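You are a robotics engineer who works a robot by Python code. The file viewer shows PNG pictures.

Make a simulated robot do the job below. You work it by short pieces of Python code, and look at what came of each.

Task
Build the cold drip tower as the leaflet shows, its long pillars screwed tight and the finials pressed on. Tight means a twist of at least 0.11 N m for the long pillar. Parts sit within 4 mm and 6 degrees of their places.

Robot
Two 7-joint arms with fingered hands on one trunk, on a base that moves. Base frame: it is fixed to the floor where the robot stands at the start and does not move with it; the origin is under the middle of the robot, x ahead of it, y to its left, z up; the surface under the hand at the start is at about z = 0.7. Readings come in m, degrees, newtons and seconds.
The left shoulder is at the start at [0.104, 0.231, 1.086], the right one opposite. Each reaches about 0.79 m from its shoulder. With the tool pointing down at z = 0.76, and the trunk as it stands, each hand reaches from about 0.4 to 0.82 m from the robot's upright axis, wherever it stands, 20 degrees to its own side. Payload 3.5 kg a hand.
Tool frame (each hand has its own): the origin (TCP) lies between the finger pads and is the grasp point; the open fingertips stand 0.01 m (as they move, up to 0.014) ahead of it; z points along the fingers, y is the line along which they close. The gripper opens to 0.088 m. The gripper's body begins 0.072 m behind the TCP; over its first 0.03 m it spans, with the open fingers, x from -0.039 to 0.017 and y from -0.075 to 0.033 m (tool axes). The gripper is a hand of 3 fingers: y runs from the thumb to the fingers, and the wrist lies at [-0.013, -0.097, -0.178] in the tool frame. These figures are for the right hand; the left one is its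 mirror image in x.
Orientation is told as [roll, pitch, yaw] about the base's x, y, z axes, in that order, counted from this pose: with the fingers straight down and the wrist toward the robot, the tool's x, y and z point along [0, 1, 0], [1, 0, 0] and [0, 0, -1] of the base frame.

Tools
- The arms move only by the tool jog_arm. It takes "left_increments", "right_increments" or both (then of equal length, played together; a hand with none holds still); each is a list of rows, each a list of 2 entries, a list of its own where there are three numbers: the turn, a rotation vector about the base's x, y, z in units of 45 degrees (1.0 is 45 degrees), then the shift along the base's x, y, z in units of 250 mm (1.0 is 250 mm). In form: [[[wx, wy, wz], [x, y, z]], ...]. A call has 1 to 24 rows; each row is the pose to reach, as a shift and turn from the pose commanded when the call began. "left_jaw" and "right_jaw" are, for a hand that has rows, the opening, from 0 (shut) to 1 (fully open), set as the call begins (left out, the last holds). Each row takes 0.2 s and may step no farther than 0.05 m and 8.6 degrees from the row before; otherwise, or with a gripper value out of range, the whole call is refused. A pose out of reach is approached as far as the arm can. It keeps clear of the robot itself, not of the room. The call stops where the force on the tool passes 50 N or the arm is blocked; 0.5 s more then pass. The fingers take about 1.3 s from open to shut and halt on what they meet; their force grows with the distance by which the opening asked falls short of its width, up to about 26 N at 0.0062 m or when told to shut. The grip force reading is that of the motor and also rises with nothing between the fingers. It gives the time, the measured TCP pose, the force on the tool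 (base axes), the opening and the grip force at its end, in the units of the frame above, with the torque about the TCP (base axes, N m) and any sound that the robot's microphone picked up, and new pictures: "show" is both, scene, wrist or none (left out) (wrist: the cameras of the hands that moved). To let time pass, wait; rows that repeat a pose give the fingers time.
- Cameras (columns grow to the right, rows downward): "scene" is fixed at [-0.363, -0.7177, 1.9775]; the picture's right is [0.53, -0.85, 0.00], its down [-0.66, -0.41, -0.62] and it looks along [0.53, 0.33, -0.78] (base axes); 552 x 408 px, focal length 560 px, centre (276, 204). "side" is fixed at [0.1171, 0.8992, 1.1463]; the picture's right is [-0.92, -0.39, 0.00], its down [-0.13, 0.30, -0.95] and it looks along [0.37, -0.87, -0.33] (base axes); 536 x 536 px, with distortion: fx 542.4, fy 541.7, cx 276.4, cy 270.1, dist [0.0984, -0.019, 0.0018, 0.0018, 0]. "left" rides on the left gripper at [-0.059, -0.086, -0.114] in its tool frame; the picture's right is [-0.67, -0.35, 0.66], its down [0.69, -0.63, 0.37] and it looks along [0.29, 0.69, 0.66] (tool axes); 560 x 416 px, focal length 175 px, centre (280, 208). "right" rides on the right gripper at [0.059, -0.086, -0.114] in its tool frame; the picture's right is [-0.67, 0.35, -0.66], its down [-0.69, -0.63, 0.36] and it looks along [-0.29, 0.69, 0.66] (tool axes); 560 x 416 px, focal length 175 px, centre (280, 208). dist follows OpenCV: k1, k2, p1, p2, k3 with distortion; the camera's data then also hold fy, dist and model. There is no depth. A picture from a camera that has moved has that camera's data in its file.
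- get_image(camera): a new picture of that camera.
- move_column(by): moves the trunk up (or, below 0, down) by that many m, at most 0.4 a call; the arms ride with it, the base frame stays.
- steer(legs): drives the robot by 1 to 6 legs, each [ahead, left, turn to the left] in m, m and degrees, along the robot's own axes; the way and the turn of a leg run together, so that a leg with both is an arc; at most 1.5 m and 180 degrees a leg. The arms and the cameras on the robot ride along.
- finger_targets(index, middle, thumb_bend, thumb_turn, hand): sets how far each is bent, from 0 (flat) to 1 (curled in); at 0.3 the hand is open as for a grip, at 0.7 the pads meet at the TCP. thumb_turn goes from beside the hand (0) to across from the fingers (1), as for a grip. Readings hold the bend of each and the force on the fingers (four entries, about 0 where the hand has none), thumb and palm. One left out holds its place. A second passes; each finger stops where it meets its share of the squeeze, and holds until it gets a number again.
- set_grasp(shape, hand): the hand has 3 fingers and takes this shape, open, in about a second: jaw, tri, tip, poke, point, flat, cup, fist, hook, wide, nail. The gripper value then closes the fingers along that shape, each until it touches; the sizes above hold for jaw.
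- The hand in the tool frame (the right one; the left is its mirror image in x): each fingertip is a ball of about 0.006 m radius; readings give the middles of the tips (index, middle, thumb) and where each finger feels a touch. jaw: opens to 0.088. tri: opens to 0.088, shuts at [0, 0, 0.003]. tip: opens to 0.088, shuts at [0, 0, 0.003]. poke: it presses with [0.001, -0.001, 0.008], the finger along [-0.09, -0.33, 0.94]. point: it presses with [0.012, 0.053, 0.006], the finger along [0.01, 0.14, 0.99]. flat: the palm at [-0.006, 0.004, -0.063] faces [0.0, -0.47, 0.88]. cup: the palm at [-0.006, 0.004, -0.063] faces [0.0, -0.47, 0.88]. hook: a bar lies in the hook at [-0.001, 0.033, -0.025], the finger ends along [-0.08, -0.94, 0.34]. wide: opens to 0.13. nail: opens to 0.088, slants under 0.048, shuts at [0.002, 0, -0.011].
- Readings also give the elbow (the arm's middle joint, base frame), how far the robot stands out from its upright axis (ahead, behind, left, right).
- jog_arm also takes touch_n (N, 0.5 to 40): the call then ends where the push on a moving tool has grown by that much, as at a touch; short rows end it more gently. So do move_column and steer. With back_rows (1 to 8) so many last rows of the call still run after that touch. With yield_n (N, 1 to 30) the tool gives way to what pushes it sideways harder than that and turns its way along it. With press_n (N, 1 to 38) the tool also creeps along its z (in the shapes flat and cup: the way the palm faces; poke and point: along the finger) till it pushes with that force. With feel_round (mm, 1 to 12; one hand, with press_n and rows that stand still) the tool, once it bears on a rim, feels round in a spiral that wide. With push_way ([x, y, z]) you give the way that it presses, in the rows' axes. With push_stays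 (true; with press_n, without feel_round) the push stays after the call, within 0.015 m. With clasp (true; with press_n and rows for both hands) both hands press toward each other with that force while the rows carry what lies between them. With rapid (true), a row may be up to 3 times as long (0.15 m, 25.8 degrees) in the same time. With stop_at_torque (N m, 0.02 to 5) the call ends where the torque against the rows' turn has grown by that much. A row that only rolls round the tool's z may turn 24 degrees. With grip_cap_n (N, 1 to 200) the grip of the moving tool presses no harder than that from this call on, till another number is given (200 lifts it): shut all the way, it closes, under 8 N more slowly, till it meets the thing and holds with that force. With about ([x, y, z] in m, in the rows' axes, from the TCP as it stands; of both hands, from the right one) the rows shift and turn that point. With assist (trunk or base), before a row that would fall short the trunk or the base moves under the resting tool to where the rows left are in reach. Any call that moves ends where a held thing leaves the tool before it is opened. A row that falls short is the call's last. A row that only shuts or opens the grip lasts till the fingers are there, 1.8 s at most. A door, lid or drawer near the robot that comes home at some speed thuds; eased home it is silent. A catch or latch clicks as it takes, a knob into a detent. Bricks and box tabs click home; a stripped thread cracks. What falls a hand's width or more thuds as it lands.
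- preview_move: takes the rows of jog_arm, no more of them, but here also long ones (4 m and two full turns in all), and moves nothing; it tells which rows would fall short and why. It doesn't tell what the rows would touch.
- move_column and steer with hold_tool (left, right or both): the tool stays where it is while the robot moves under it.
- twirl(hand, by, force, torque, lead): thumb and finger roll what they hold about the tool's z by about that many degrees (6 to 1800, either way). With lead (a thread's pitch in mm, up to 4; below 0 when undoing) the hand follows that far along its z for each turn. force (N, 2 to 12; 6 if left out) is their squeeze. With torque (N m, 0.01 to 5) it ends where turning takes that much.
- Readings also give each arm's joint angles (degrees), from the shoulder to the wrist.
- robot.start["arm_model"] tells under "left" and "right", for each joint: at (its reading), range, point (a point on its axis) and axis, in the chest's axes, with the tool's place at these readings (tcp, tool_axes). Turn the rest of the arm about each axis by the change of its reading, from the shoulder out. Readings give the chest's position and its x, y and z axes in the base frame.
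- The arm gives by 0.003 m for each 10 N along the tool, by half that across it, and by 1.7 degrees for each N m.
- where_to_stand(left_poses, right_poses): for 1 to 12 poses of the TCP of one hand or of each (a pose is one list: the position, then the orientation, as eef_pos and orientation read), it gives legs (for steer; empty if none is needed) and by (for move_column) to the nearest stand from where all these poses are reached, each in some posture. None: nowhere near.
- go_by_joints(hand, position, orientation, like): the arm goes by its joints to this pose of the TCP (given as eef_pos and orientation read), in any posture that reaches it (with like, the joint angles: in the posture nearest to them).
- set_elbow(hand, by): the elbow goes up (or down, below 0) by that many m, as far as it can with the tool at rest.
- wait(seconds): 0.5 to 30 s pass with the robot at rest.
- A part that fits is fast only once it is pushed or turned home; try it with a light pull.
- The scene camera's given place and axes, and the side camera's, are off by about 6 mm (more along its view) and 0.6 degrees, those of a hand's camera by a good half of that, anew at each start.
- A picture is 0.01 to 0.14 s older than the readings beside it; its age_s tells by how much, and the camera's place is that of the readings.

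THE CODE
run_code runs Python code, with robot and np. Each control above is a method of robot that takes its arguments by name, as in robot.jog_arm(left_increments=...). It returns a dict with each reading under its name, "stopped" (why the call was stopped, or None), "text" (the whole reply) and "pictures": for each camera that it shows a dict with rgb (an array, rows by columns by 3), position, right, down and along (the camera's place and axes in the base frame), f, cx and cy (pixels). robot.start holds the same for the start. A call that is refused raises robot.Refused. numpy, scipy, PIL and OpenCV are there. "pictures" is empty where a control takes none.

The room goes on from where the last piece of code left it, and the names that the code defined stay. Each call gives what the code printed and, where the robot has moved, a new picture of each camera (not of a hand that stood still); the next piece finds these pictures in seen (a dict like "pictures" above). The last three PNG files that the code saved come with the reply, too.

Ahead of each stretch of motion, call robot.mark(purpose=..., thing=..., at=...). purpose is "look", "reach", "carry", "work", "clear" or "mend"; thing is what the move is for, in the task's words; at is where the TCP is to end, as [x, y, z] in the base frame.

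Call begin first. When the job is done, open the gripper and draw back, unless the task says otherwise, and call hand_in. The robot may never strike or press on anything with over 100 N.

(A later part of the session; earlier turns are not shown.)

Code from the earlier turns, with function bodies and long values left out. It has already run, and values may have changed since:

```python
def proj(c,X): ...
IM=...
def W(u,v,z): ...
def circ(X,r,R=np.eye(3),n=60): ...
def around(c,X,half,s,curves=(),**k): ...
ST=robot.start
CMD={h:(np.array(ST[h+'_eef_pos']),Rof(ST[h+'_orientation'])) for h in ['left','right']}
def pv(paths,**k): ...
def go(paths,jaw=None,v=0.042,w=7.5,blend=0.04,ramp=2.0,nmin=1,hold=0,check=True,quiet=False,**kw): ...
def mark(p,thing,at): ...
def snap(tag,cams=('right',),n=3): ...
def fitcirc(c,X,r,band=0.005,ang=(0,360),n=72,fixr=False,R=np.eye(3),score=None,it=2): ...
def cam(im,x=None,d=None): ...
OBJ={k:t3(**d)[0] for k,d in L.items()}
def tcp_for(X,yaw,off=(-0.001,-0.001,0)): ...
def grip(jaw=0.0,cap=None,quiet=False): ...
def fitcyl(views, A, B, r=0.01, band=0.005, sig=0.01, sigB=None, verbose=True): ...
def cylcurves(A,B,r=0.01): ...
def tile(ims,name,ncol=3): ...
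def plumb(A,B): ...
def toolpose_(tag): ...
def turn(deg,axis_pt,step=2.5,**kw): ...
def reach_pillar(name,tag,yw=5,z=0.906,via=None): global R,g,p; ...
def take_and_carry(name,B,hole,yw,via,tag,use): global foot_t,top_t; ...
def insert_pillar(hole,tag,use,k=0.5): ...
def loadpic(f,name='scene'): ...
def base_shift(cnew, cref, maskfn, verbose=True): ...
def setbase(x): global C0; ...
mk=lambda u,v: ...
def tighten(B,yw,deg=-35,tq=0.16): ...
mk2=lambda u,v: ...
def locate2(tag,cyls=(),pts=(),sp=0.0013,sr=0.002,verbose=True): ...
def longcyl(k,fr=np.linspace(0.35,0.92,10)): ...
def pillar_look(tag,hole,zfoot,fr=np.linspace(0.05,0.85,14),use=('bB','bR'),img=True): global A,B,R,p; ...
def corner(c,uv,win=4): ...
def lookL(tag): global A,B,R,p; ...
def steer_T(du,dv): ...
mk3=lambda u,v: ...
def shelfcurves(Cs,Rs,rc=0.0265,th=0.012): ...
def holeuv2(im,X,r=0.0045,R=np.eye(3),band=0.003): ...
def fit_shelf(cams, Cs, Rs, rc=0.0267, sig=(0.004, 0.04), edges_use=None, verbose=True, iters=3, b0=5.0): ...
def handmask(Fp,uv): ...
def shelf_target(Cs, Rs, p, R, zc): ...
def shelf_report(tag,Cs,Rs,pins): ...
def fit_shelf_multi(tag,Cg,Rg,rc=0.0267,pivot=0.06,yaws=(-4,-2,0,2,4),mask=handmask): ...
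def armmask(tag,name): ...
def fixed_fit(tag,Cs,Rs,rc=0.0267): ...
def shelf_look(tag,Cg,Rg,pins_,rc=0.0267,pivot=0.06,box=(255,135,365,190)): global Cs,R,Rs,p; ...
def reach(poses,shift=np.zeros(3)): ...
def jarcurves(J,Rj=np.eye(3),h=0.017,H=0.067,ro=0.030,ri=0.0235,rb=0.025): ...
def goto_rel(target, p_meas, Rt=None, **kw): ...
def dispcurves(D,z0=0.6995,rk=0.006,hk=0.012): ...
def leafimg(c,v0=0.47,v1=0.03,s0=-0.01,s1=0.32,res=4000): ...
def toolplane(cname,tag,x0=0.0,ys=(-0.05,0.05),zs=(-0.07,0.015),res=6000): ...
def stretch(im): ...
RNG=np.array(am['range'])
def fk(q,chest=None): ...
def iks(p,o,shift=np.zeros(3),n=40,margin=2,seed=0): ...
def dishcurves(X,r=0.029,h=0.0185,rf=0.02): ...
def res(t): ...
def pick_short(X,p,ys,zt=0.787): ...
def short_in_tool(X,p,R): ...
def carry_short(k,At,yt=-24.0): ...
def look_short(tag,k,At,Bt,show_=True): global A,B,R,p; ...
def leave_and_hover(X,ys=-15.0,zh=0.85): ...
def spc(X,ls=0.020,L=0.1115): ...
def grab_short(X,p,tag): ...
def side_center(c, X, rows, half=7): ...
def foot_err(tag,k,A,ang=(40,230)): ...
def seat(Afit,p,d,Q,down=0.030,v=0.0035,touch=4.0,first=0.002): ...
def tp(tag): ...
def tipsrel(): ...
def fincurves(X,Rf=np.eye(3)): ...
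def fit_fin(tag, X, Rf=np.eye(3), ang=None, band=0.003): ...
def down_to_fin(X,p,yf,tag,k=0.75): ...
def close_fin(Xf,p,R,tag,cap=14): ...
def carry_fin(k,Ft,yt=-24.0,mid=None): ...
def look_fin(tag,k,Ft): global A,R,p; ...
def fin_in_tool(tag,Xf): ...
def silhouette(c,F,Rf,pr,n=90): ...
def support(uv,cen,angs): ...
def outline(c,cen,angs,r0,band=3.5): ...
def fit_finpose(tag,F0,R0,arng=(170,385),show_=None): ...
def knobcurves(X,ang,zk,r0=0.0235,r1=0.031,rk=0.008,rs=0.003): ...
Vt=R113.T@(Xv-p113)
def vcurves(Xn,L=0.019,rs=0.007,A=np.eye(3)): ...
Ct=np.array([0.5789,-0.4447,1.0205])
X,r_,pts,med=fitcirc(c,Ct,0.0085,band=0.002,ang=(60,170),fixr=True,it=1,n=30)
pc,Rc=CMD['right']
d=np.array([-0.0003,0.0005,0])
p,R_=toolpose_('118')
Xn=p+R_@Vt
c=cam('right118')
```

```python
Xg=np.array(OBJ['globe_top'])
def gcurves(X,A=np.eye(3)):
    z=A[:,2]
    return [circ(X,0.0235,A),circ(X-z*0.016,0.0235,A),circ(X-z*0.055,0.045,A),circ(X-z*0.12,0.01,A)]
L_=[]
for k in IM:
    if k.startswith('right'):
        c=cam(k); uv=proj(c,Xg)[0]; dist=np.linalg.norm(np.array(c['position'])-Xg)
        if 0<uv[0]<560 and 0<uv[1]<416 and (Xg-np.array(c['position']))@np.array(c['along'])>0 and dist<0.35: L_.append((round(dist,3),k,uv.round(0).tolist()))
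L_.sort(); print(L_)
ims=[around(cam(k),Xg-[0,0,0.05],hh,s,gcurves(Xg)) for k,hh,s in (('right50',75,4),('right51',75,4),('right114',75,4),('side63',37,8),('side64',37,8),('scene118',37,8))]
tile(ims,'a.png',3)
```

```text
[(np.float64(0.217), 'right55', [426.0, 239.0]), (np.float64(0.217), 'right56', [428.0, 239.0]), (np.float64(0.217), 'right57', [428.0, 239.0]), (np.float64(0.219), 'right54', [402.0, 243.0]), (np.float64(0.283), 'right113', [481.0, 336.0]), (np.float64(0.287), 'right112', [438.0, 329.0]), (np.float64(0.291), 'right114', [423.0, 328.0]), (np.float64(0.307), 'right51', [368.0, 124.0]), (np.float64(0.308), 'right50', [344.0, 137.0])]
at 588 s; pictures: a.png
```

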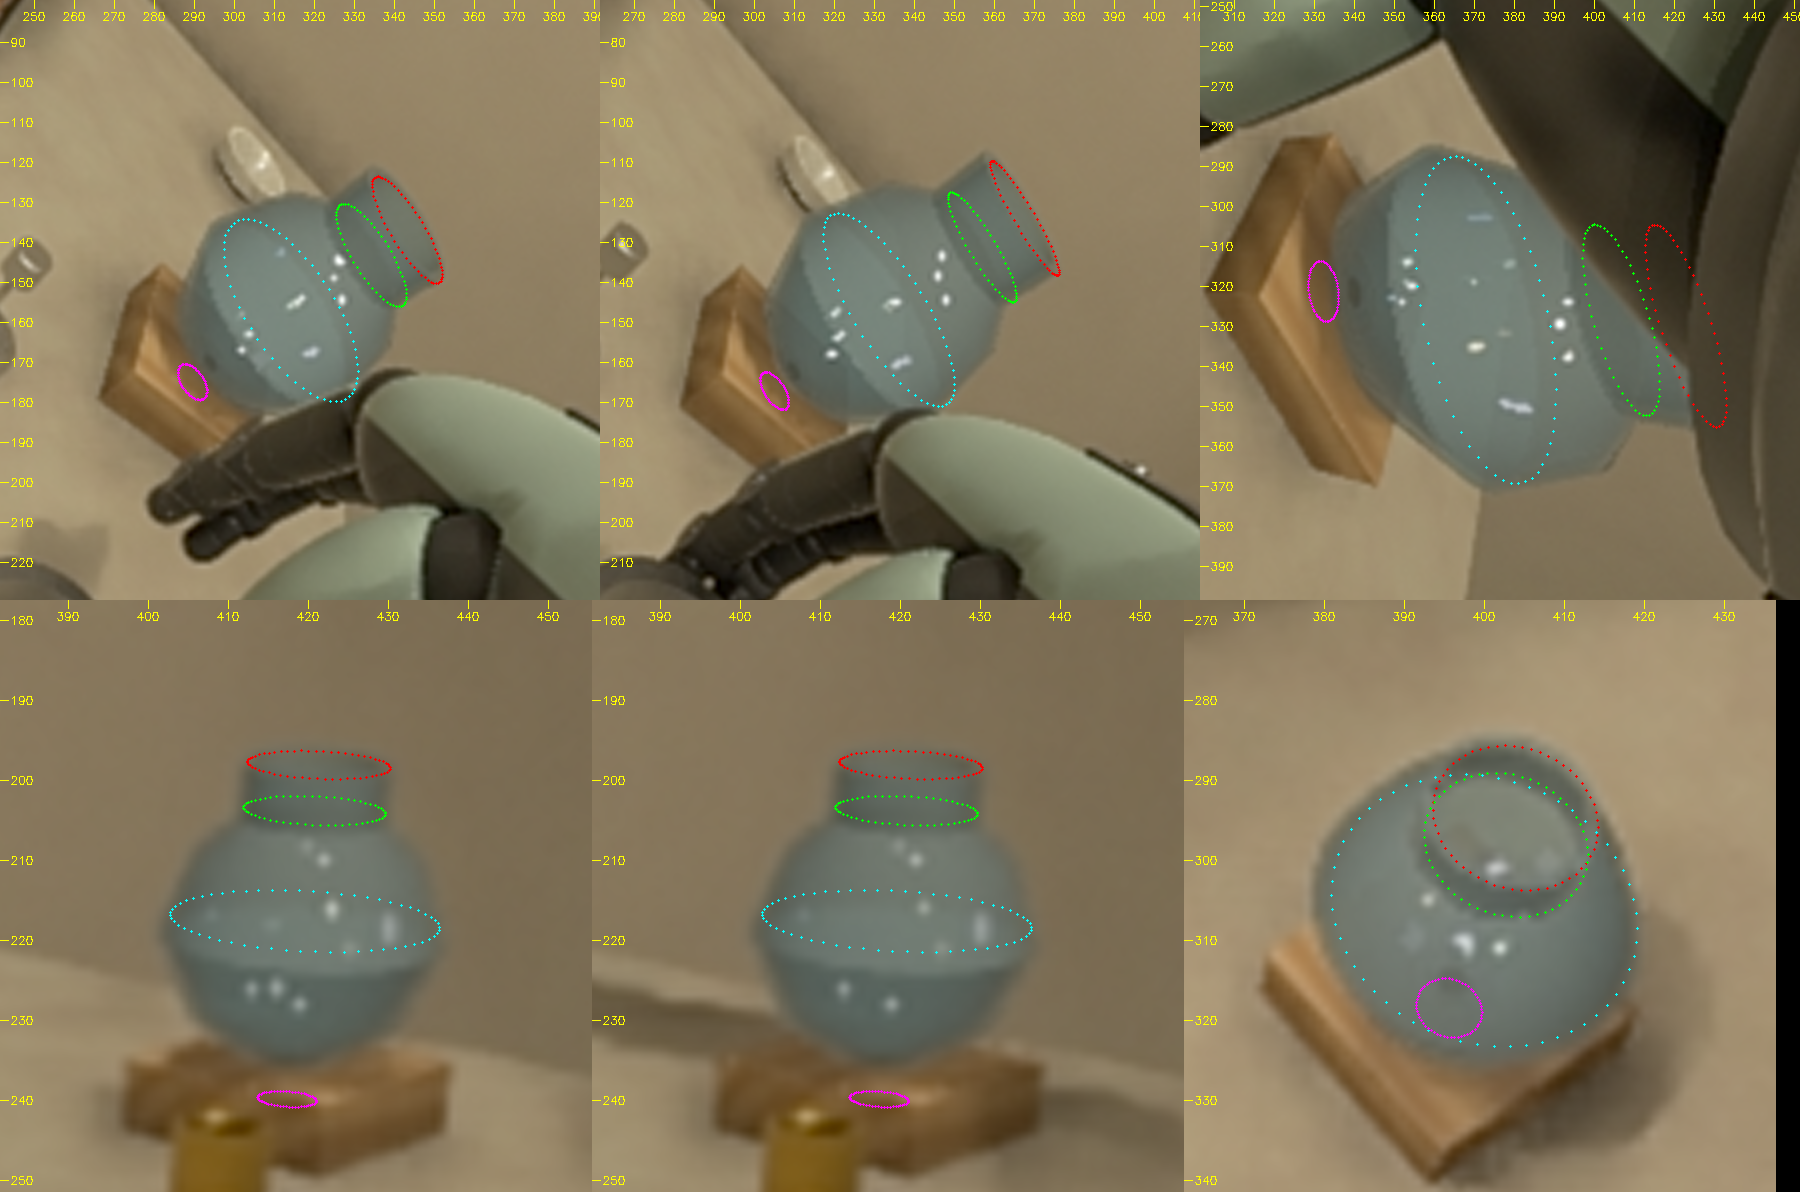

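```python
print(ST['chest position'],ST['chest axes']); print(RNG)
pc,Rc=CMD['right']
Xg=np.array([0.3234,-0.6270,0.831])
for dz in (0,0.1):
  for yaw in (-60,-50,-40,-30,-20,-10):
    g=tcp_for([Xg[0],Xg[1],0.822],yaw,(-0.0018,-0.0008,0))
    out=[]
    for yaw2 in (-50,-40,-24,-10,5):
        seq=[(pc+[0,0,0.03],Rc),(W(0.56,-0.25,1.06),(yaw-5)/2),(g+[0,0,0.08],yaw),(g,yaw),(g+[0,0,0.06],yaw),(W(0.53,-0.30,1.18),(yaw+yaw2)/2),(Ct+[0,0,0.172],yaw2),(Ct+[0,0,0.13],yaw2)]
        seq=[(np.array(p_)-[0,0,dz if i>=4 else 0],o_) for i,(p_,o_) in enumerate(seq)]
        out.append(res(reach(seq)))
    print(dz,yaw,out)
print(robot.where_to_stand(right_poses=[[0.579,-0.445,1.30,0,0,-24]])['text'])
```

```text
[0.1229, 0.1903, 1.0754] [[0.9726, 0.0004, -0.2324], [-0.0002, 1.0, 0.0008], [0.2324, -0.0007, 0.9726]]
[[ -66.  170.]
 [ -23.  147.]
 [-147.  147.]
 [   2.  144.]
 [-164.  164.]
 [-164.  164.]
 [-172.  172.]]
0 -60 ['ok', 'ok', 'ok', ' row 7 (row 7: the arm is stretched short by 0.009 m ', ' row 7 (row 7: the arm is stretched short by 0.037 m ']
0 -50 ['ok', 'ok', 'ok', ' row 7 (row 7: the arm is stretched short by 0.005 m ', ' row 7, 8 (row 7: the arm is stretched short by 0.039 m ']
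0 -40 ['ok', 'ok', 'ok', ' row 7 (row 7: the arm is stretched short by 0.006 m ', ' row 7, 8 (row 7: the arm is stretched short by 0.039 m ']
0 -30 ['ok', 'ok', 'ok', ' row 7 (row 7: the arm is stretched short by 0.006 m ', ' row 7, 8 (row 7: the arm is stretched short by 0.044 m ']
0 -20 ['ok', 'ok', 'ok', ' row 7 (row 7: the arm is stretched short by 0.006 m ', ' row 7, 8 (row 7: the arm is stretched short by 0.045 m ']
0 -10 ['ok', 'ok', 'ok', ' row 7 (row 7: the arm is stretched short by 0.006 m ', ' row 7, 8 (row 7: the arm is stretched short by 0.049 m ']
0.1 -60 ['ok', 'ok', 'ok', 'ok', 'ok']
0.1 -50 ['ok', 'ok', 'ok', 'ok', 'ok']
0.1 -40 ['ok', 'ok', 'ok', 'ok', 'ok']
0.1 -30 ['ok', 'ok', 'ok', 'ok', 'ok']
0.1 -20 ['ok', 'ok', 'ok', 'ok', 'ok']
0.1 -10 ['ok', 'ok', 'ok', 'ok', 'ok']
legs: [[0.0, -0.075, 0.0], [0.0, 0.0, 30.0]]
by: 0.2
at 588 s; pictures: scene, side
```

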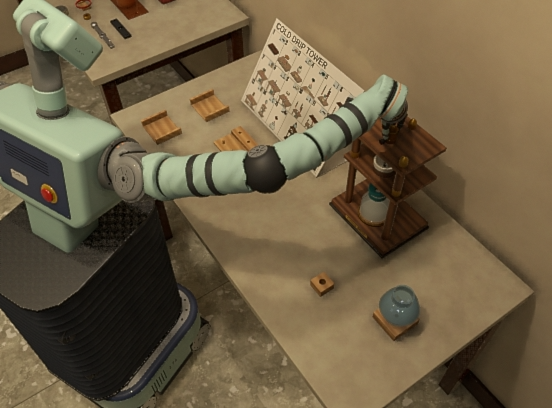

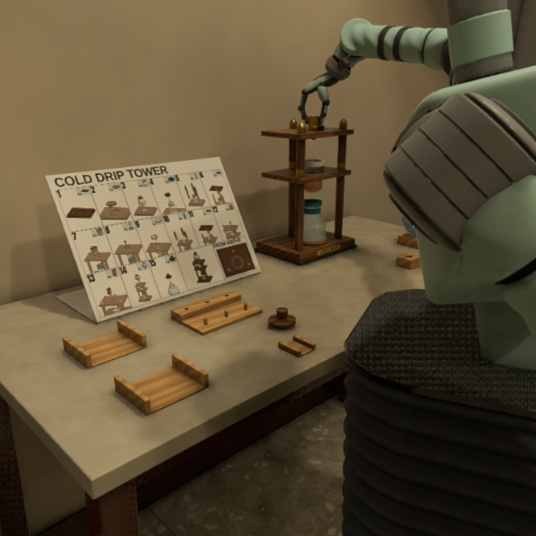

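```python
pc,Rc=CMD['right']; yaw=-50
VALVE=Xn.copy()
g=tcp_for([Xg[0],Xg[1],0.822],yaw,(-0.0018,-0.0008,0))
wps=[(pc+[0,0,0.035],Rc,0.012),(W(0.56,-0.27,1.07),-25,0.06),(g+[0,0,0.11],yaw,0.04),(g+[0,0,0.035],yaw)]
pv({'right':wps+[(g,yaw)]})
mark('clear','valve',pc+[0,0,0.035])
grip(0.48,quiet=True)
mark('reach','globe',g+[0,0,0.035])
r=go(wps,jaw=0.82,ramp=3)
snap('119',('right','side','scene'))
c=cam('right119'); print(toolpose_('119')[0])
X,r_,pts,med=fitcirc(c,Xg,0.0245,band=0.003,it=2); print(X,r_,med)
def gcurves(X,A=np.eye(3)):
    z=A[:,2]
    return [circ(X,0.0245,A),circ(X-z*0.019,0.0245,A),circ(X-z*0.059,0.047,A),circ(X-z*0.126,0.01,A)]
tile([around(c,Xg-[0,0,0.02],75,6,gcurves(Xg)+[pts]),around(cam('side119'),VALVE-[0,0,0.02],25,16,vcurves(VALVE,0.017)),around(cam('scene119'),VALVE-[0,0,0.02],25,16,knobcurves(VALVE,180-22.85,VALVE[2]-0.0266,0.021,0.0275,0.007))],'a.png',2)
```

```text
15 rows: every row is in reach
right fingertips at the last pose, as now bent (base frame): [[0.341, -0.635, 0.819], [0.331, -0.646, 0.819], [0.316, -0.612, 0.819]]
t 592.7 stopped: None
right pos [0.327, -0.6257, 0.8543] T [ 0.5505 -0.442   0.8543] ori [-0.2, -0.2, -49.5] | cmd [ 0.3253 -0.6265  0.857 ] [  0.   0. -50.]
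  F [-0.2, 0.2, -0.3] M [0.0, -0.01, -0.01] open 0.0722 grip 0.1 ff [0.1, 0.0, 0.1, 0.1, 0.0, 0.0] bend [0.37, 0.38, 0.37, 0.98]
  tips [[0.0056, 0.0413, 0.0029], [-0.0104, 0.0414, 0.003], [0.0002, -0.0435, 0.0027]] q [-10.5, 60.9, 62.6, 68.1, 77.4, -86.2, 21.7] elbow [0.1066, -0.3251, 0.9548]
  > right joints allow a turn about the tool's z of: [110.0, -40.0]
[ 0.3275 -0.6252  0.8538]
[ 0.3245 -0.6258  0.831 ] 0.02539347036795632 0.00023585949994269634
at 593 s; pictures: scene, right, side, a.png
```

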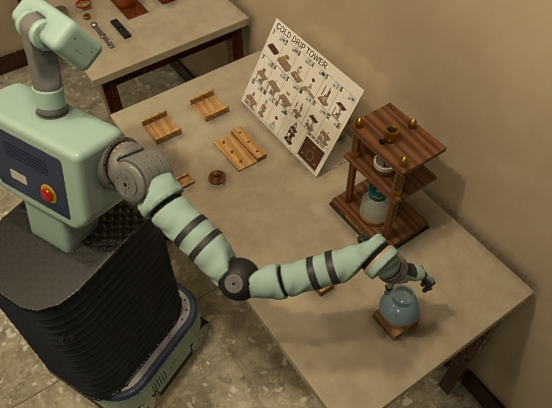

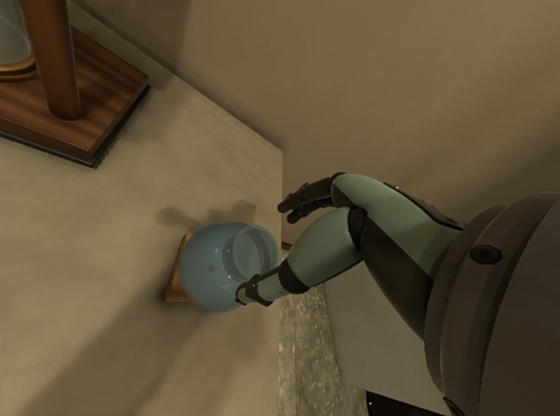

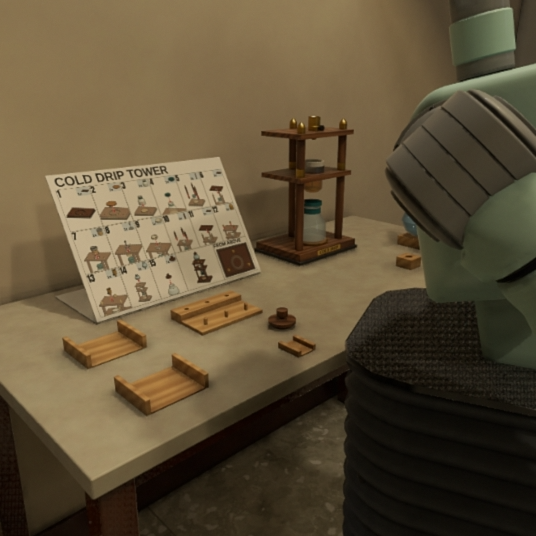

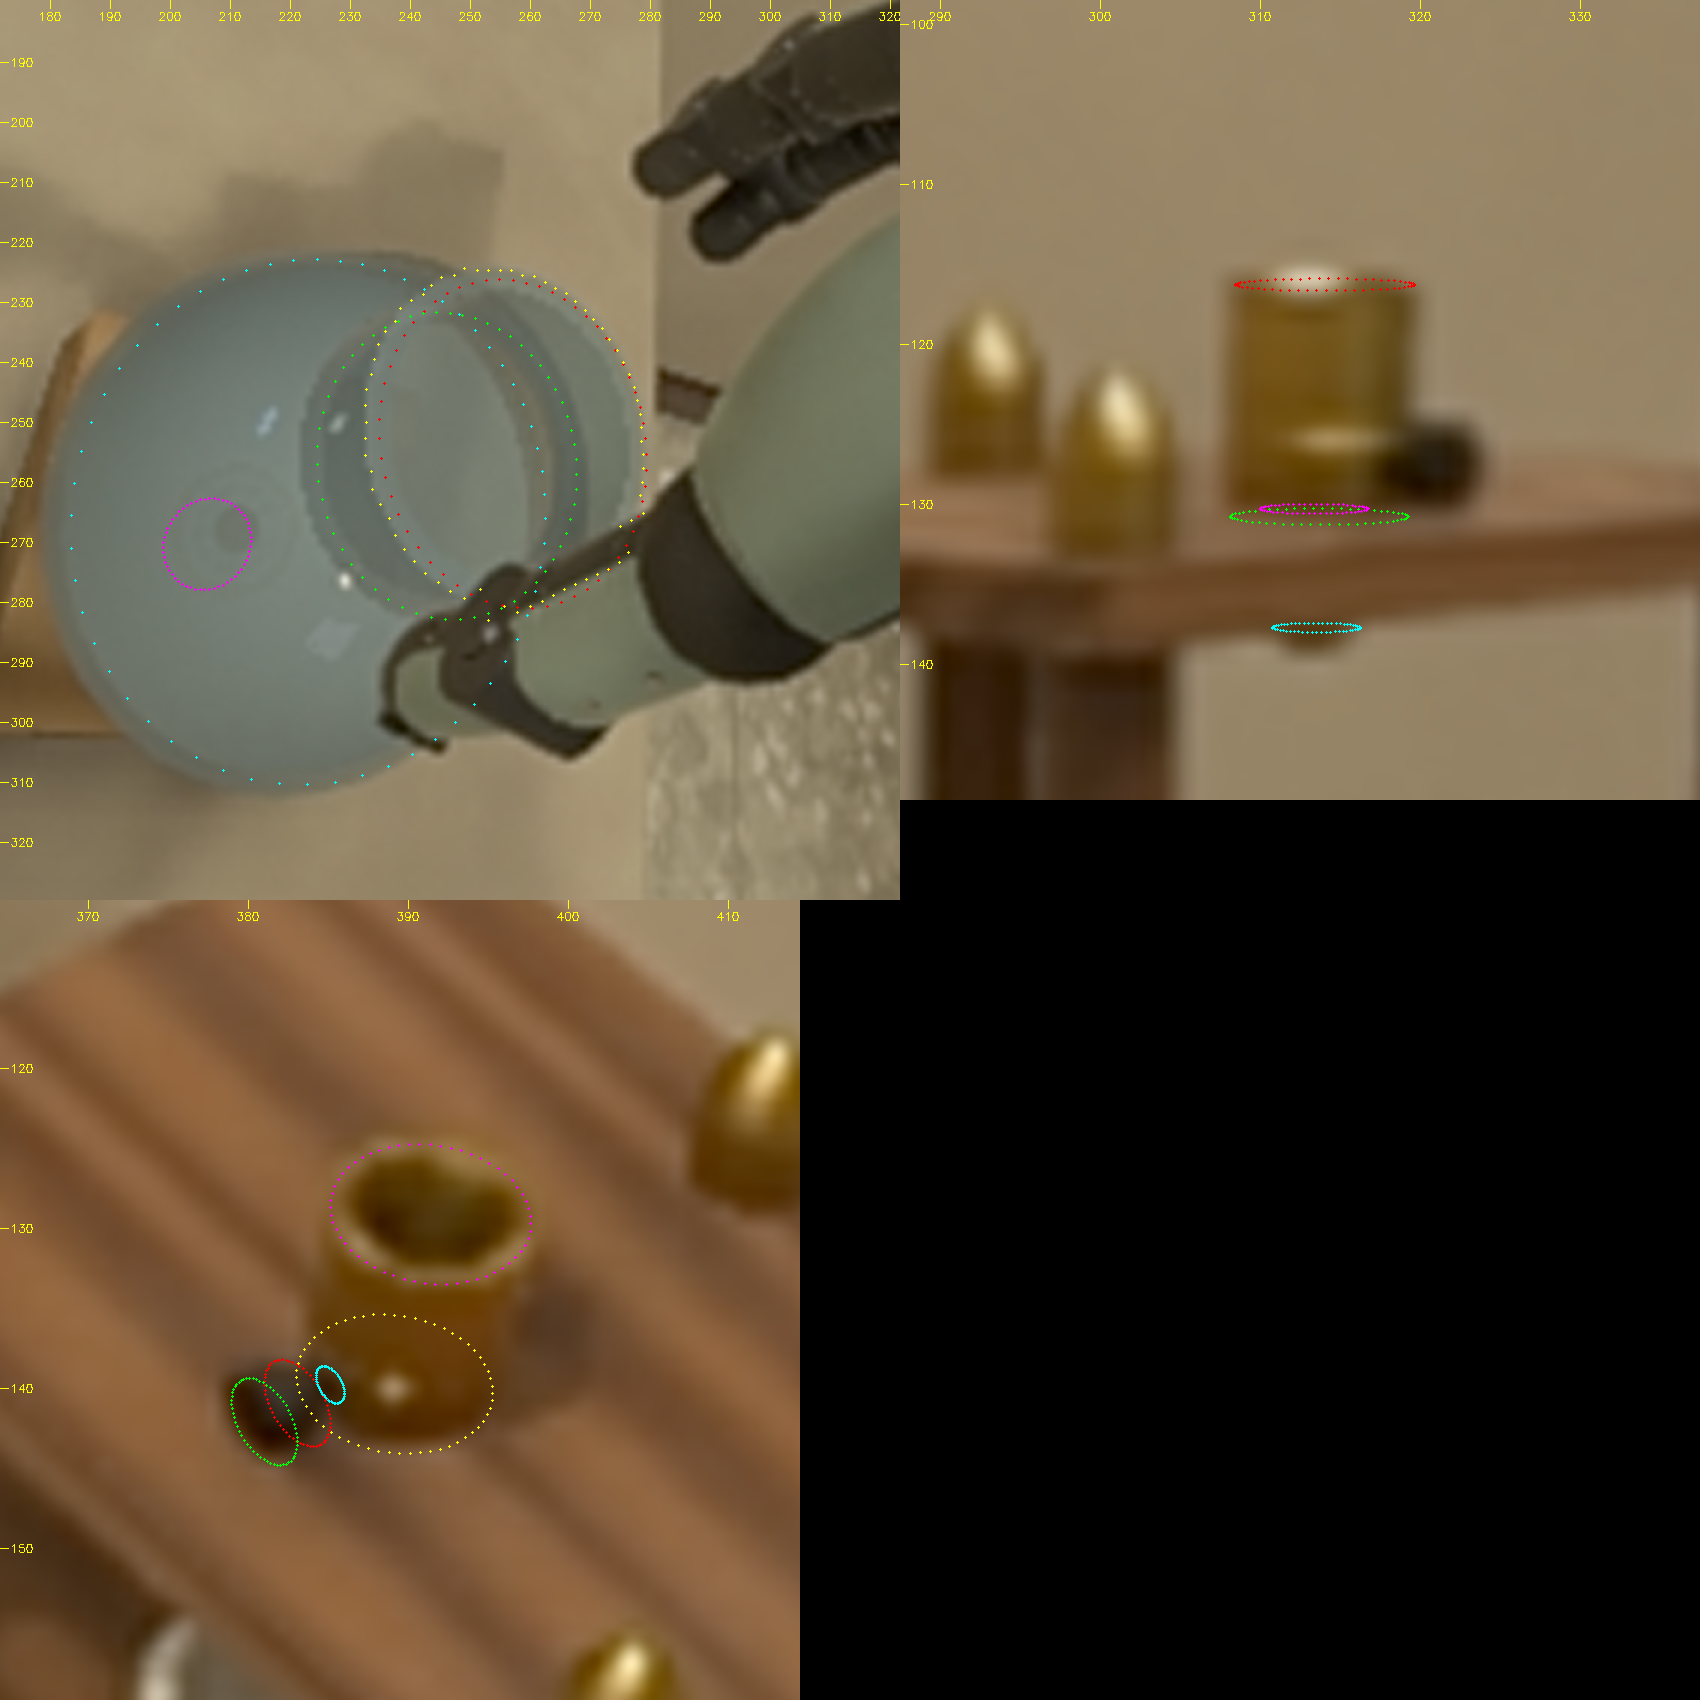

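```python
Xg=np.array([0.3242,-0.6262,0.831])
g=tcp_for([Xg[0],Xg[1],0.8225],yaw,(-0.0018,-0.0008,0))
mark('reach','globe',g)
r=go([(g,yaw)],v=0.012,touch_n=4,quiet=True); print(r['stopped'],r['text'][:200])
if not r['stopped']:
    pc,Rc=CMD['right']
    r=go([(pc,Rc)],jaw=0,hold=6,grip_cap_n=15)
snap('120',('right','scene'))
c=cam('right120'); print(toolpose_('120')[0])
X,r_,pts,med=fitcirc(c,Xg,0.0253,band=0.003,it=2,fixr=True); print(X,r_,med)
def gcurves(X,A=np.eye(3)):
    z=A[:,2]
    return [circ(X,0.0253,A),circ(X-z*0.019,0.027,A),circ(X-z*0.059,0.048,A),circ(X-z*0.126,0.01,A)]
tile([around(c,Xg-[0,0,0.03],75,6,gcurves(Xg)+[pts]),around(cam('scene120'),Xg-[0,0,0.04],37,12,gcurves(Xg))],'a.png',2)
```

```text
None time: 595.0
left_eef_pos: [0.2316, 0.6411, 0.6206]
left_orientation: [0.1, 0.1, 0.1]
left_wrist_force: [0.6, -0.2, 0.5]
left_moment: [-0.01, 0.0, 0.0]
left_opening: 0.0878
left_gripper_force: 0.1
left
t 598.0 stopped: None
right pos [0.3265, -0.6253, 0.8211] T [ 0.5499 -0.4418  0.8211] ori [-0.1, -0.2, -49.5] | cmd [ 0.3261 -0.6257  0.8225] [  0.   0. -50.]
  F [0.1, -0.5, -0.1] M [0.01, 0.02, -0.02] open 0.0418 grip 15.0 ff [9.5, 6.1, 0.0, 0.1, 14.6, 0.0] bend [0.52, 0.52, 0.51, 1.0]
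  tips [[0.0055, 0.0256, 0.0025], [-0.009, 0.0267, 0.0027], [-0.0007, -0.0307, 0.0027]] q [-9.0, 58.2, 60.3, 66.6, 74.6, -81.5, 18.5] elbow [0.1053, -0.3207, 0.9393]
  > left_mean force: [0.0, 0.1, -0.23]
  > right_mean force: [0.17, -0.05, 0.08]
  > right_touch: [[0.0046, 0.0229, 0.0028], [-0.0079, 0.0235, 0.0031], [-0.0005, -0.0268, 0.0022]]
  > right joints allow a turn about the tool's z of: [110.0, -40.0]
[ 0.3262 -0.6255  0.8197]
[ 0.3233 -0.6255  0.831 ] 0.0253 0.0005384137332710391
at 598 s; pictures: scene, right, side, a.png
```

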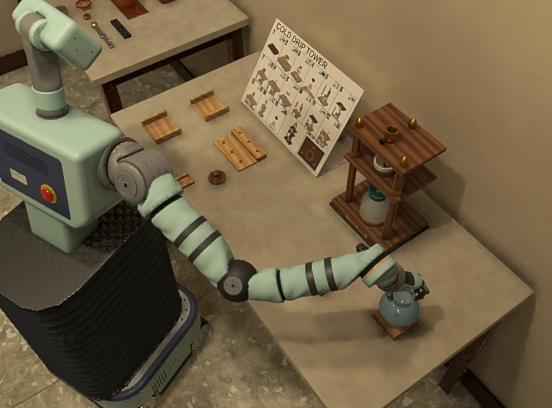

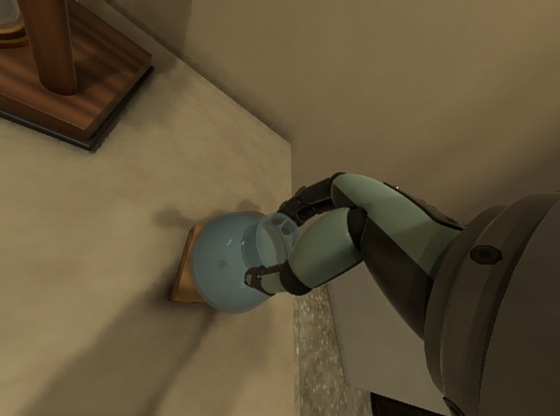

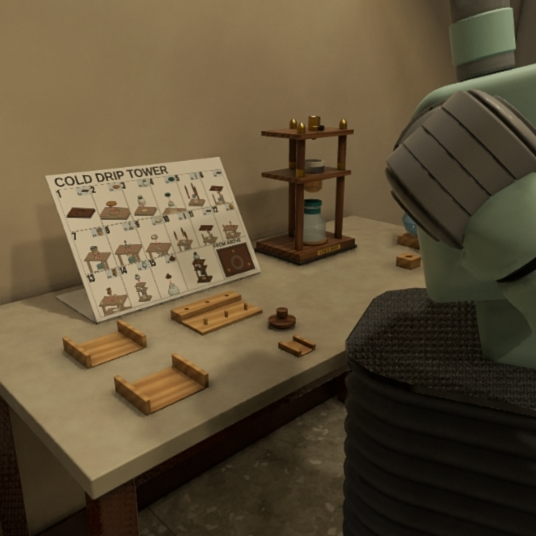

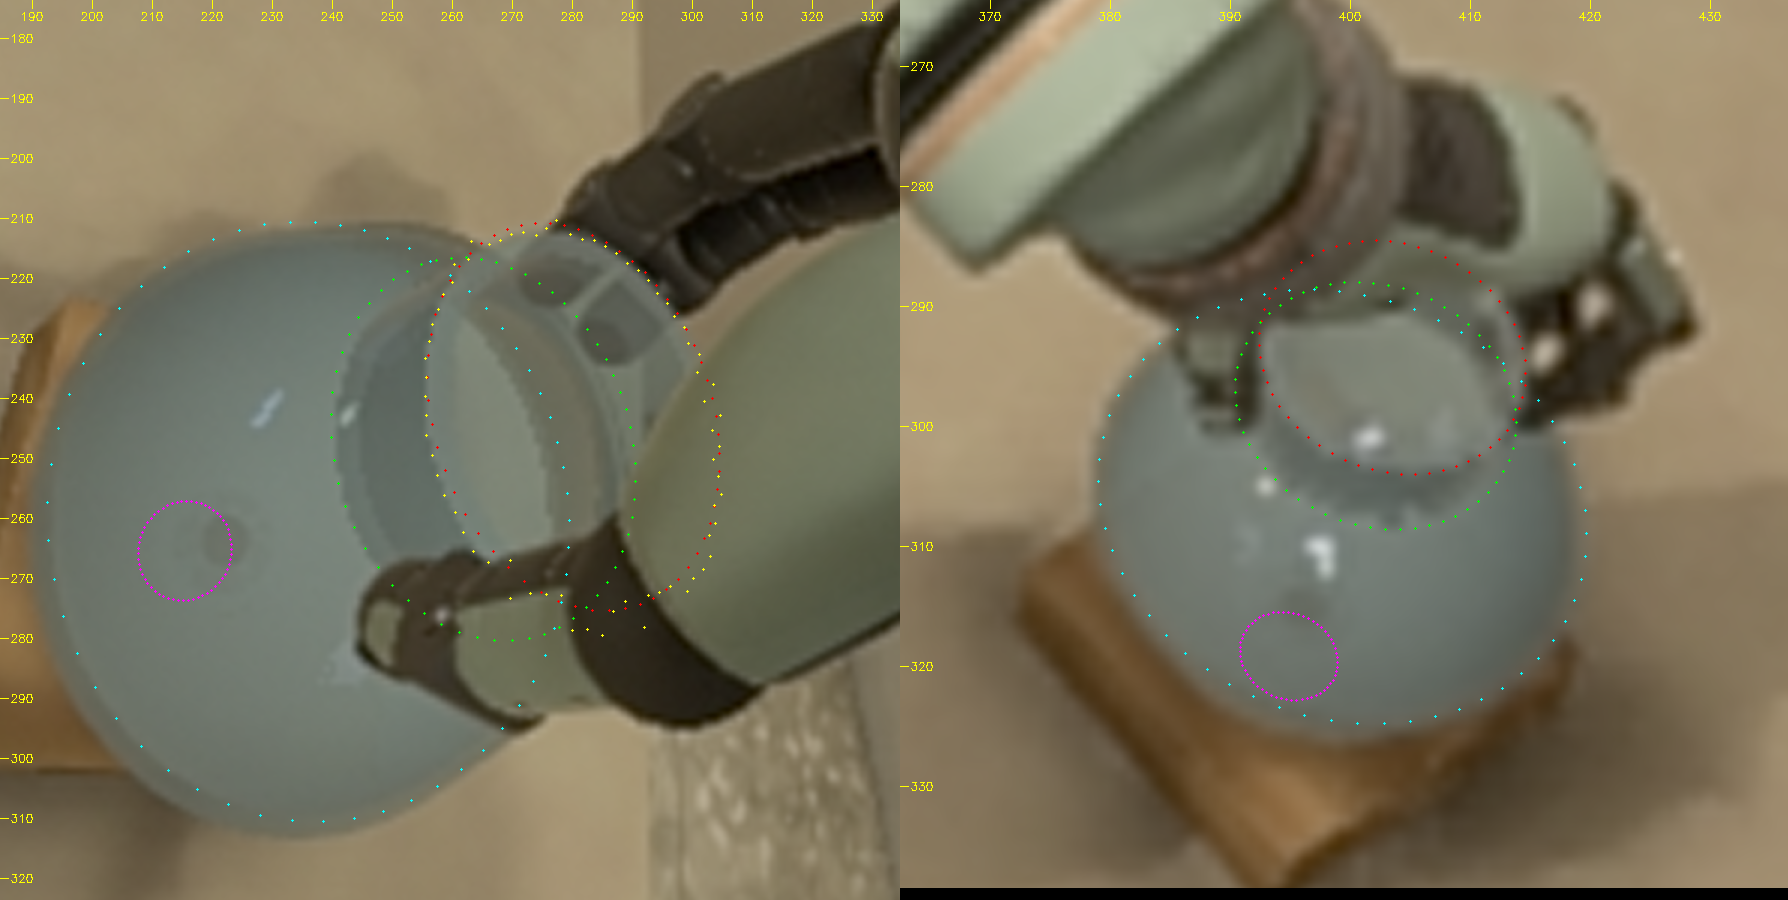

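```python
p120,R120=toolpose_('120')
Xg=np.array([0.3237,-0.6258,0.8305])
Gt=R120.T@(Xg-p120); GA=R120.T@np.eye(3); print(Gt)
pc,Rc=CMD['right']
mark('carry','globe',Ct+[0,0,0.13])
r=go([(pc+[0,0,0.045],Rc)],v=0.010)
snap('121',('right','side','scene'))
p,R_=toolpose_('121'); Xn=p+R_@Gt; An=R_@GA
def gcurves(X,A=np.eye(3)):
    z=A[:,2]
    return [circ(X,0.025,A),circ(X-z*0.105,0.004,A),circ(X-z*0.060,0.048,A),circ(X-z*0.126,0.01,A)]
tile([around(cam('right121'),Xn-[0,0,0.03],75,6,gcurves(Xn,An)),around(cam('scene121'),Xn-[0,0,0.06],37,12,gcurves(Xn,An)),around(cam('side121'),Xn-[0,0,0.09],37,12,gcurves(Xn,An))],'a.png',2)
```

```text
[-0.0021 -0.0014 -0.0108]
t 599.7 stopped: None
right pos [0.327, -0.6259, 0.8668] T [ 0.5506 -0.4422  0.8668] ori [-0.1, -0.2, -49.5] | cmd [ 0.3261 -0.6257  0.8675] [  0.   0. -50.]
  F [-0.4, 0.0, -1.7] M [0.0, 0.01, 0.01] open 0.0419 grip 14.9 ff [9.4, 6.2, 0.1, 0.1, 14.8, 0.0] bend [0.52, 0.52, 0.51, 1.0]
  tips [[0.0048, 0.0255, 0.0029], [-0.009, 0.0267, 0.0027], [-0.0007, -0.0307, 0.0027]] q [-11.4, 62.2, 63.1, 68.4, 78.8, -87.4, 22.9] elbow [0.1054, -0.3285, 0.9605]
  > right_touch: [[0.0033, 0.0235, 0.0033], [-0.0083, 0.0233, 0.004], [-0.0001, -0.0274, 0.0016]]
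  > right joints allow a turn about the tool's z of: [110.0, -40.0]
at 600 s; pictures: scene, right, side, a.png
```

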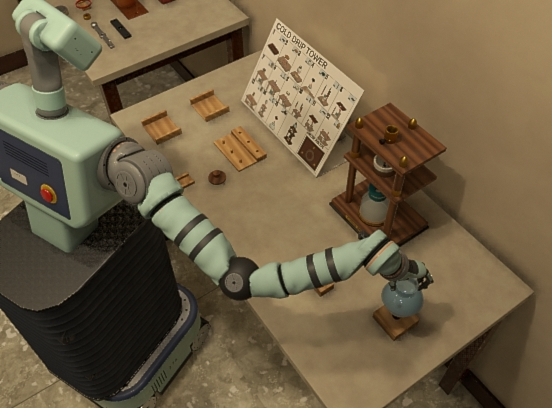

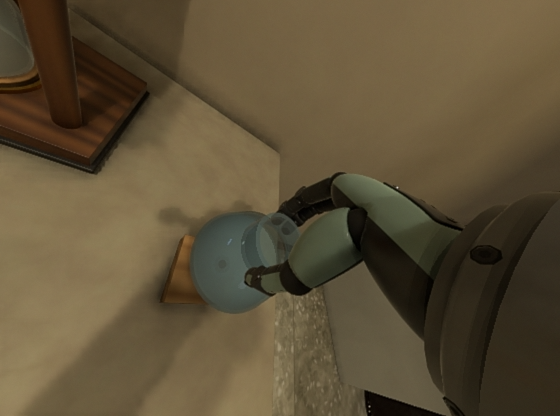

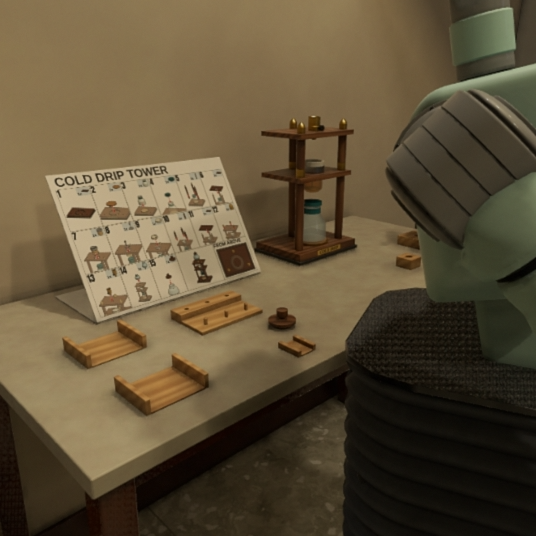

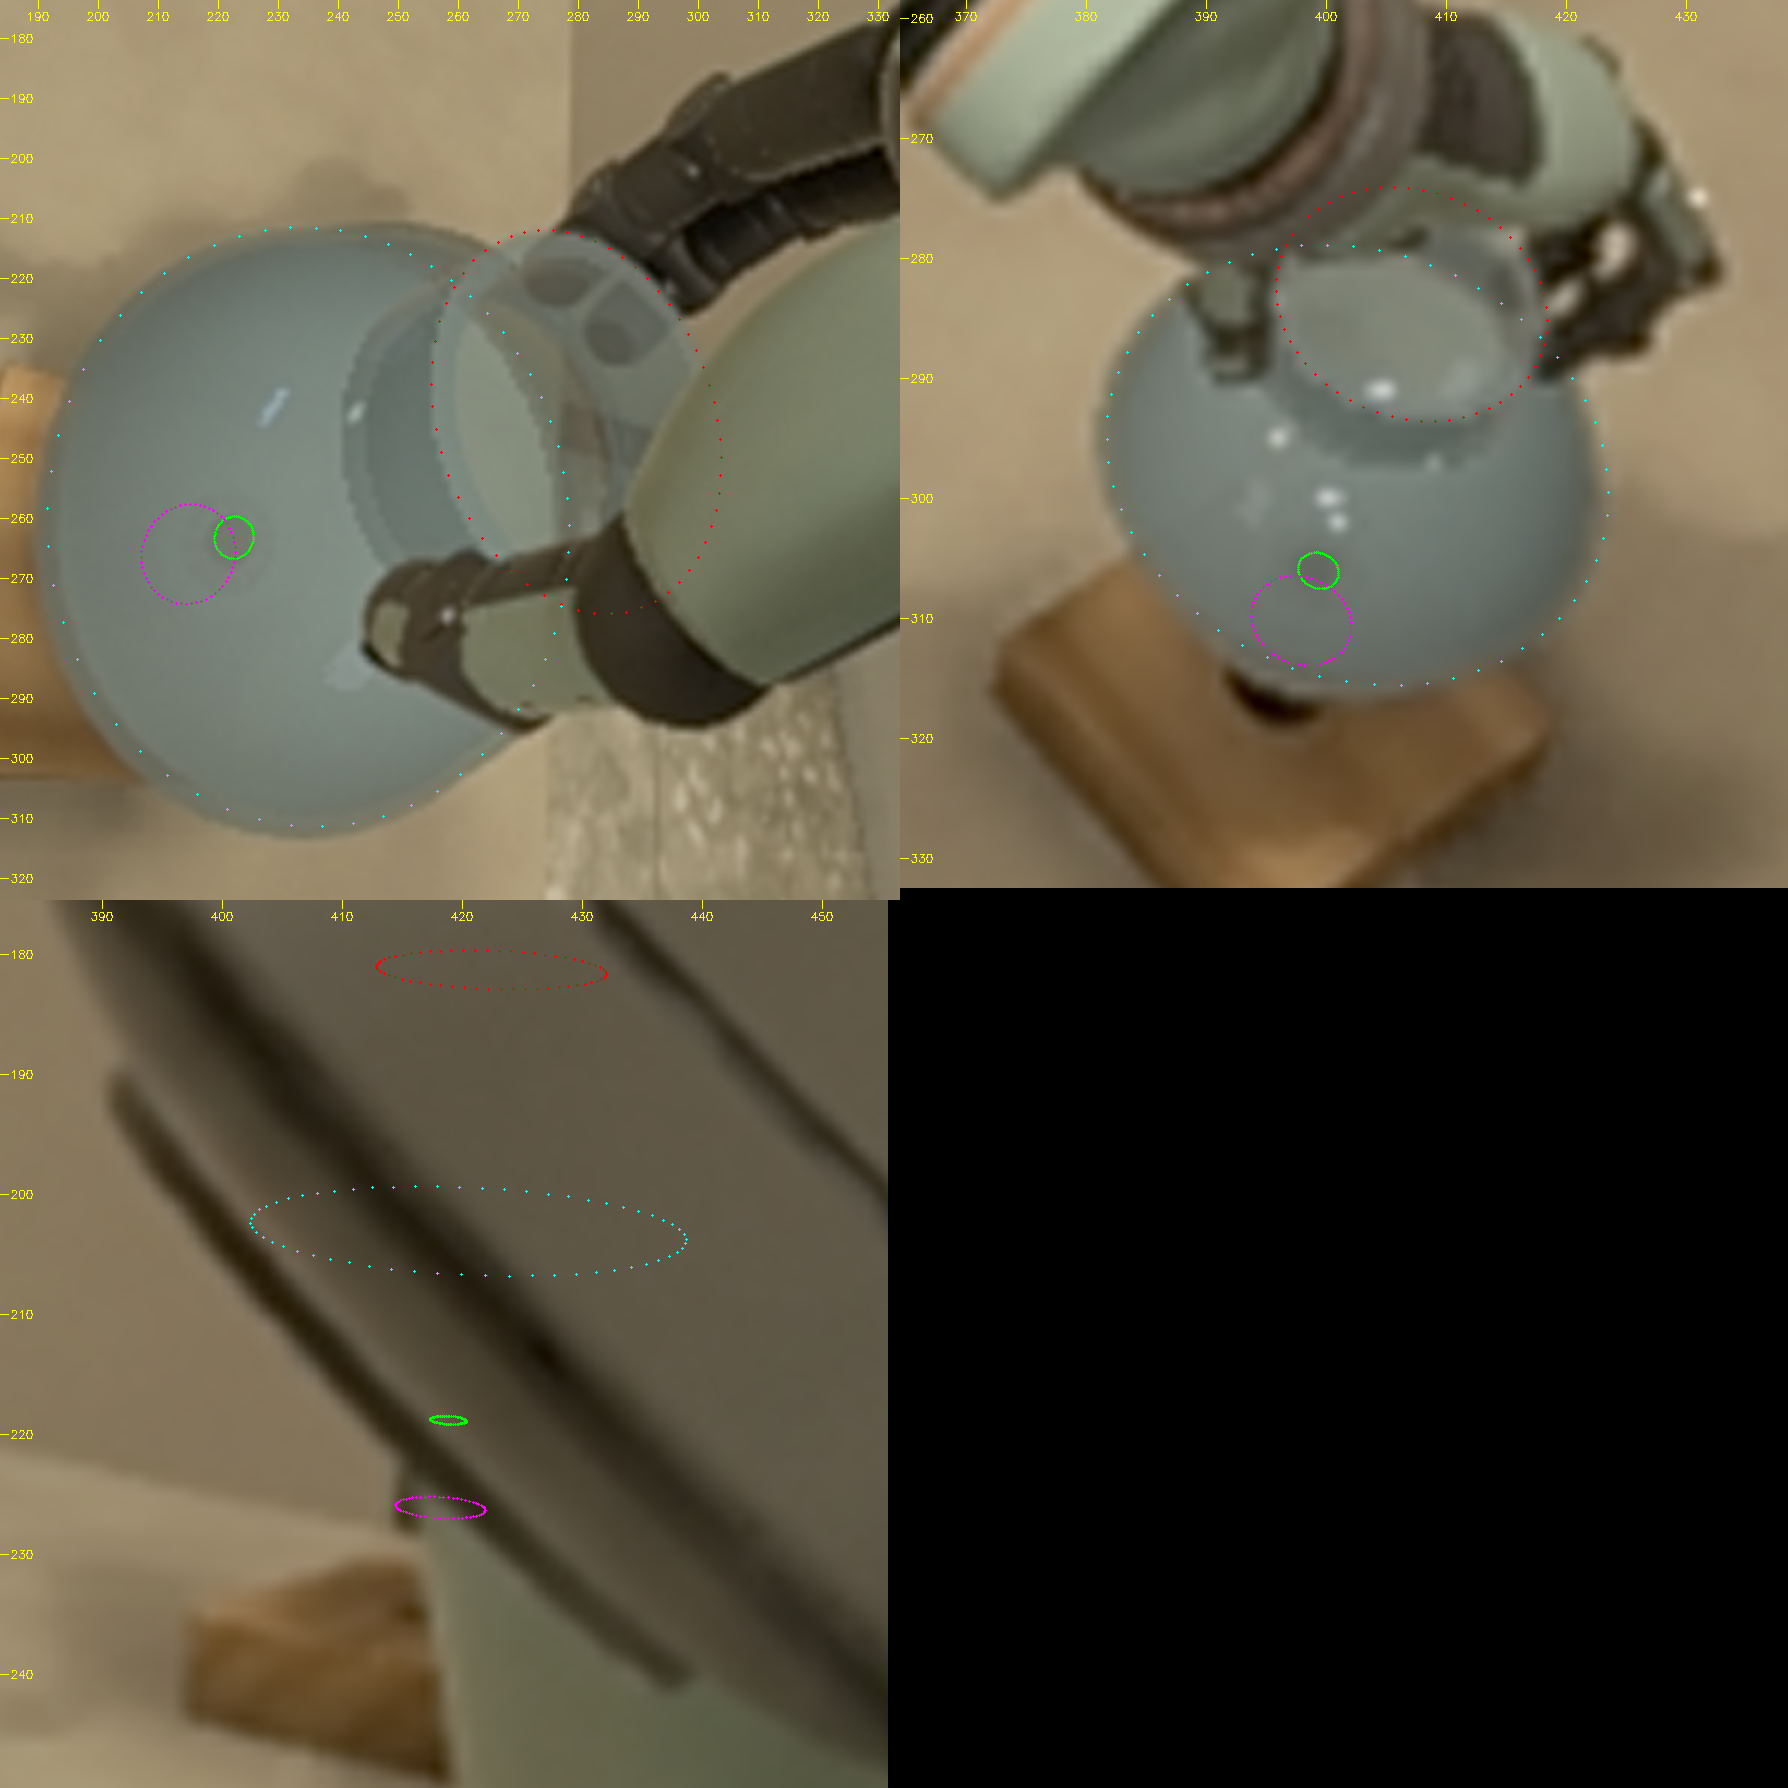

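```python
VALVE=np.array([0.5781,-0.4443,1.0544])
pc,Rc=CMD['right']; yaw2=-46
h=tcp_for([VALVE[0],VALVE[1],1.183],yaw2,(-0.0021,-0.0014,0))
wps=[(W(0.545,-0.39,1.195),-48,0.11),(h+[0,0,0.012],yaw2,0.010),(h,yaw2)]
t=pv({'right':wps+[(h-[0,0,0.035],yaw2)]})['text']
if 'fall short' not in t:
    mark('carry','globe',h)
    r=go(wps,v=0.032,ramp=5)
    snap('122',('right','side','scene'))
    p,R_=toolpose_('122'); Xn=p+R_@Gt; An=R_@GA; print(p,Xn,An[:,2],'spigot-valve',(Xn-An[:,2]*0.13-VALVE)*1000)
    def gcurves(X,A=np.eye(3)):
        z=A[:,2]
        return [circ(X,0.025,A),circ(X-z*0.105,0.004,A),circ(X-z*0.060,0.048,A),circ(X-z*0.130,0.01,A),circ(VALVE,0.014)]
    tile([around(cam('right122'),Xn-[0,0,0.06],62,7,gcurves(Xn,An)),around(cam('scene122'),Xn-[0,0,0.09],37,12,gcurves(Xn,An)),around(cam('side122'),Xn-[0,0,0.08],44,10,gcurves(Xn,An))],'a.png',2)
```

```text
17 rows: every row is in reach
right fingertips at the last pose, as now bent (base frame): [[0.603, -0.458, 1.145], [0.593, -0.469, 1.145], [0.56, -0.422, 1.146]]
t 605.2 stopped: None
right pos [0.5805, -0.4452, 1.1844] T [ 0.7103 -0.1749  1.1844] ori [-0.2, 0.1, -45.6] | cmd [ 0.5806 -0.4438  1.183 ] [  0.   0. -46.]
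  F [0.2, -0.8, -0.9] M [0.0, 0.02, 0.03] open 0.0413 grip 15.3 ff [9.0, 6.5, 0.0, 0.0, 14.9, 0.0] bend [0.53, 0.52, 0.51, 1.0]
  tips [[0.0048, 0.0255, 0.0029], [-0.0103, 0.0255, 0.0026], [-0.0007, -0.0307, 0.0027]] q [-36.9, 127.5, 70.5, 43.9, 118.2, -102.8, 56.4] elbow [0.2735, -0.2792, 1.2241]
  > right_touch: [[0.0041, 0.022, 0.0026], [-0.0077, 0.0221, 0.003], [0.0, -0.0275, 0.0012]]
  > right joints allow a turn about the tool's z of: [40.0, -30.0]
[ 0.5804 -0.4442  1.1839] [ 0.578  -0.4447  1.1948] [ 0.0055 -0.0013  1.    ] spigot-valve [-0.8466 -0.1979 10.3567]
at 605 s; pictures: scene, right, side, a.png
```

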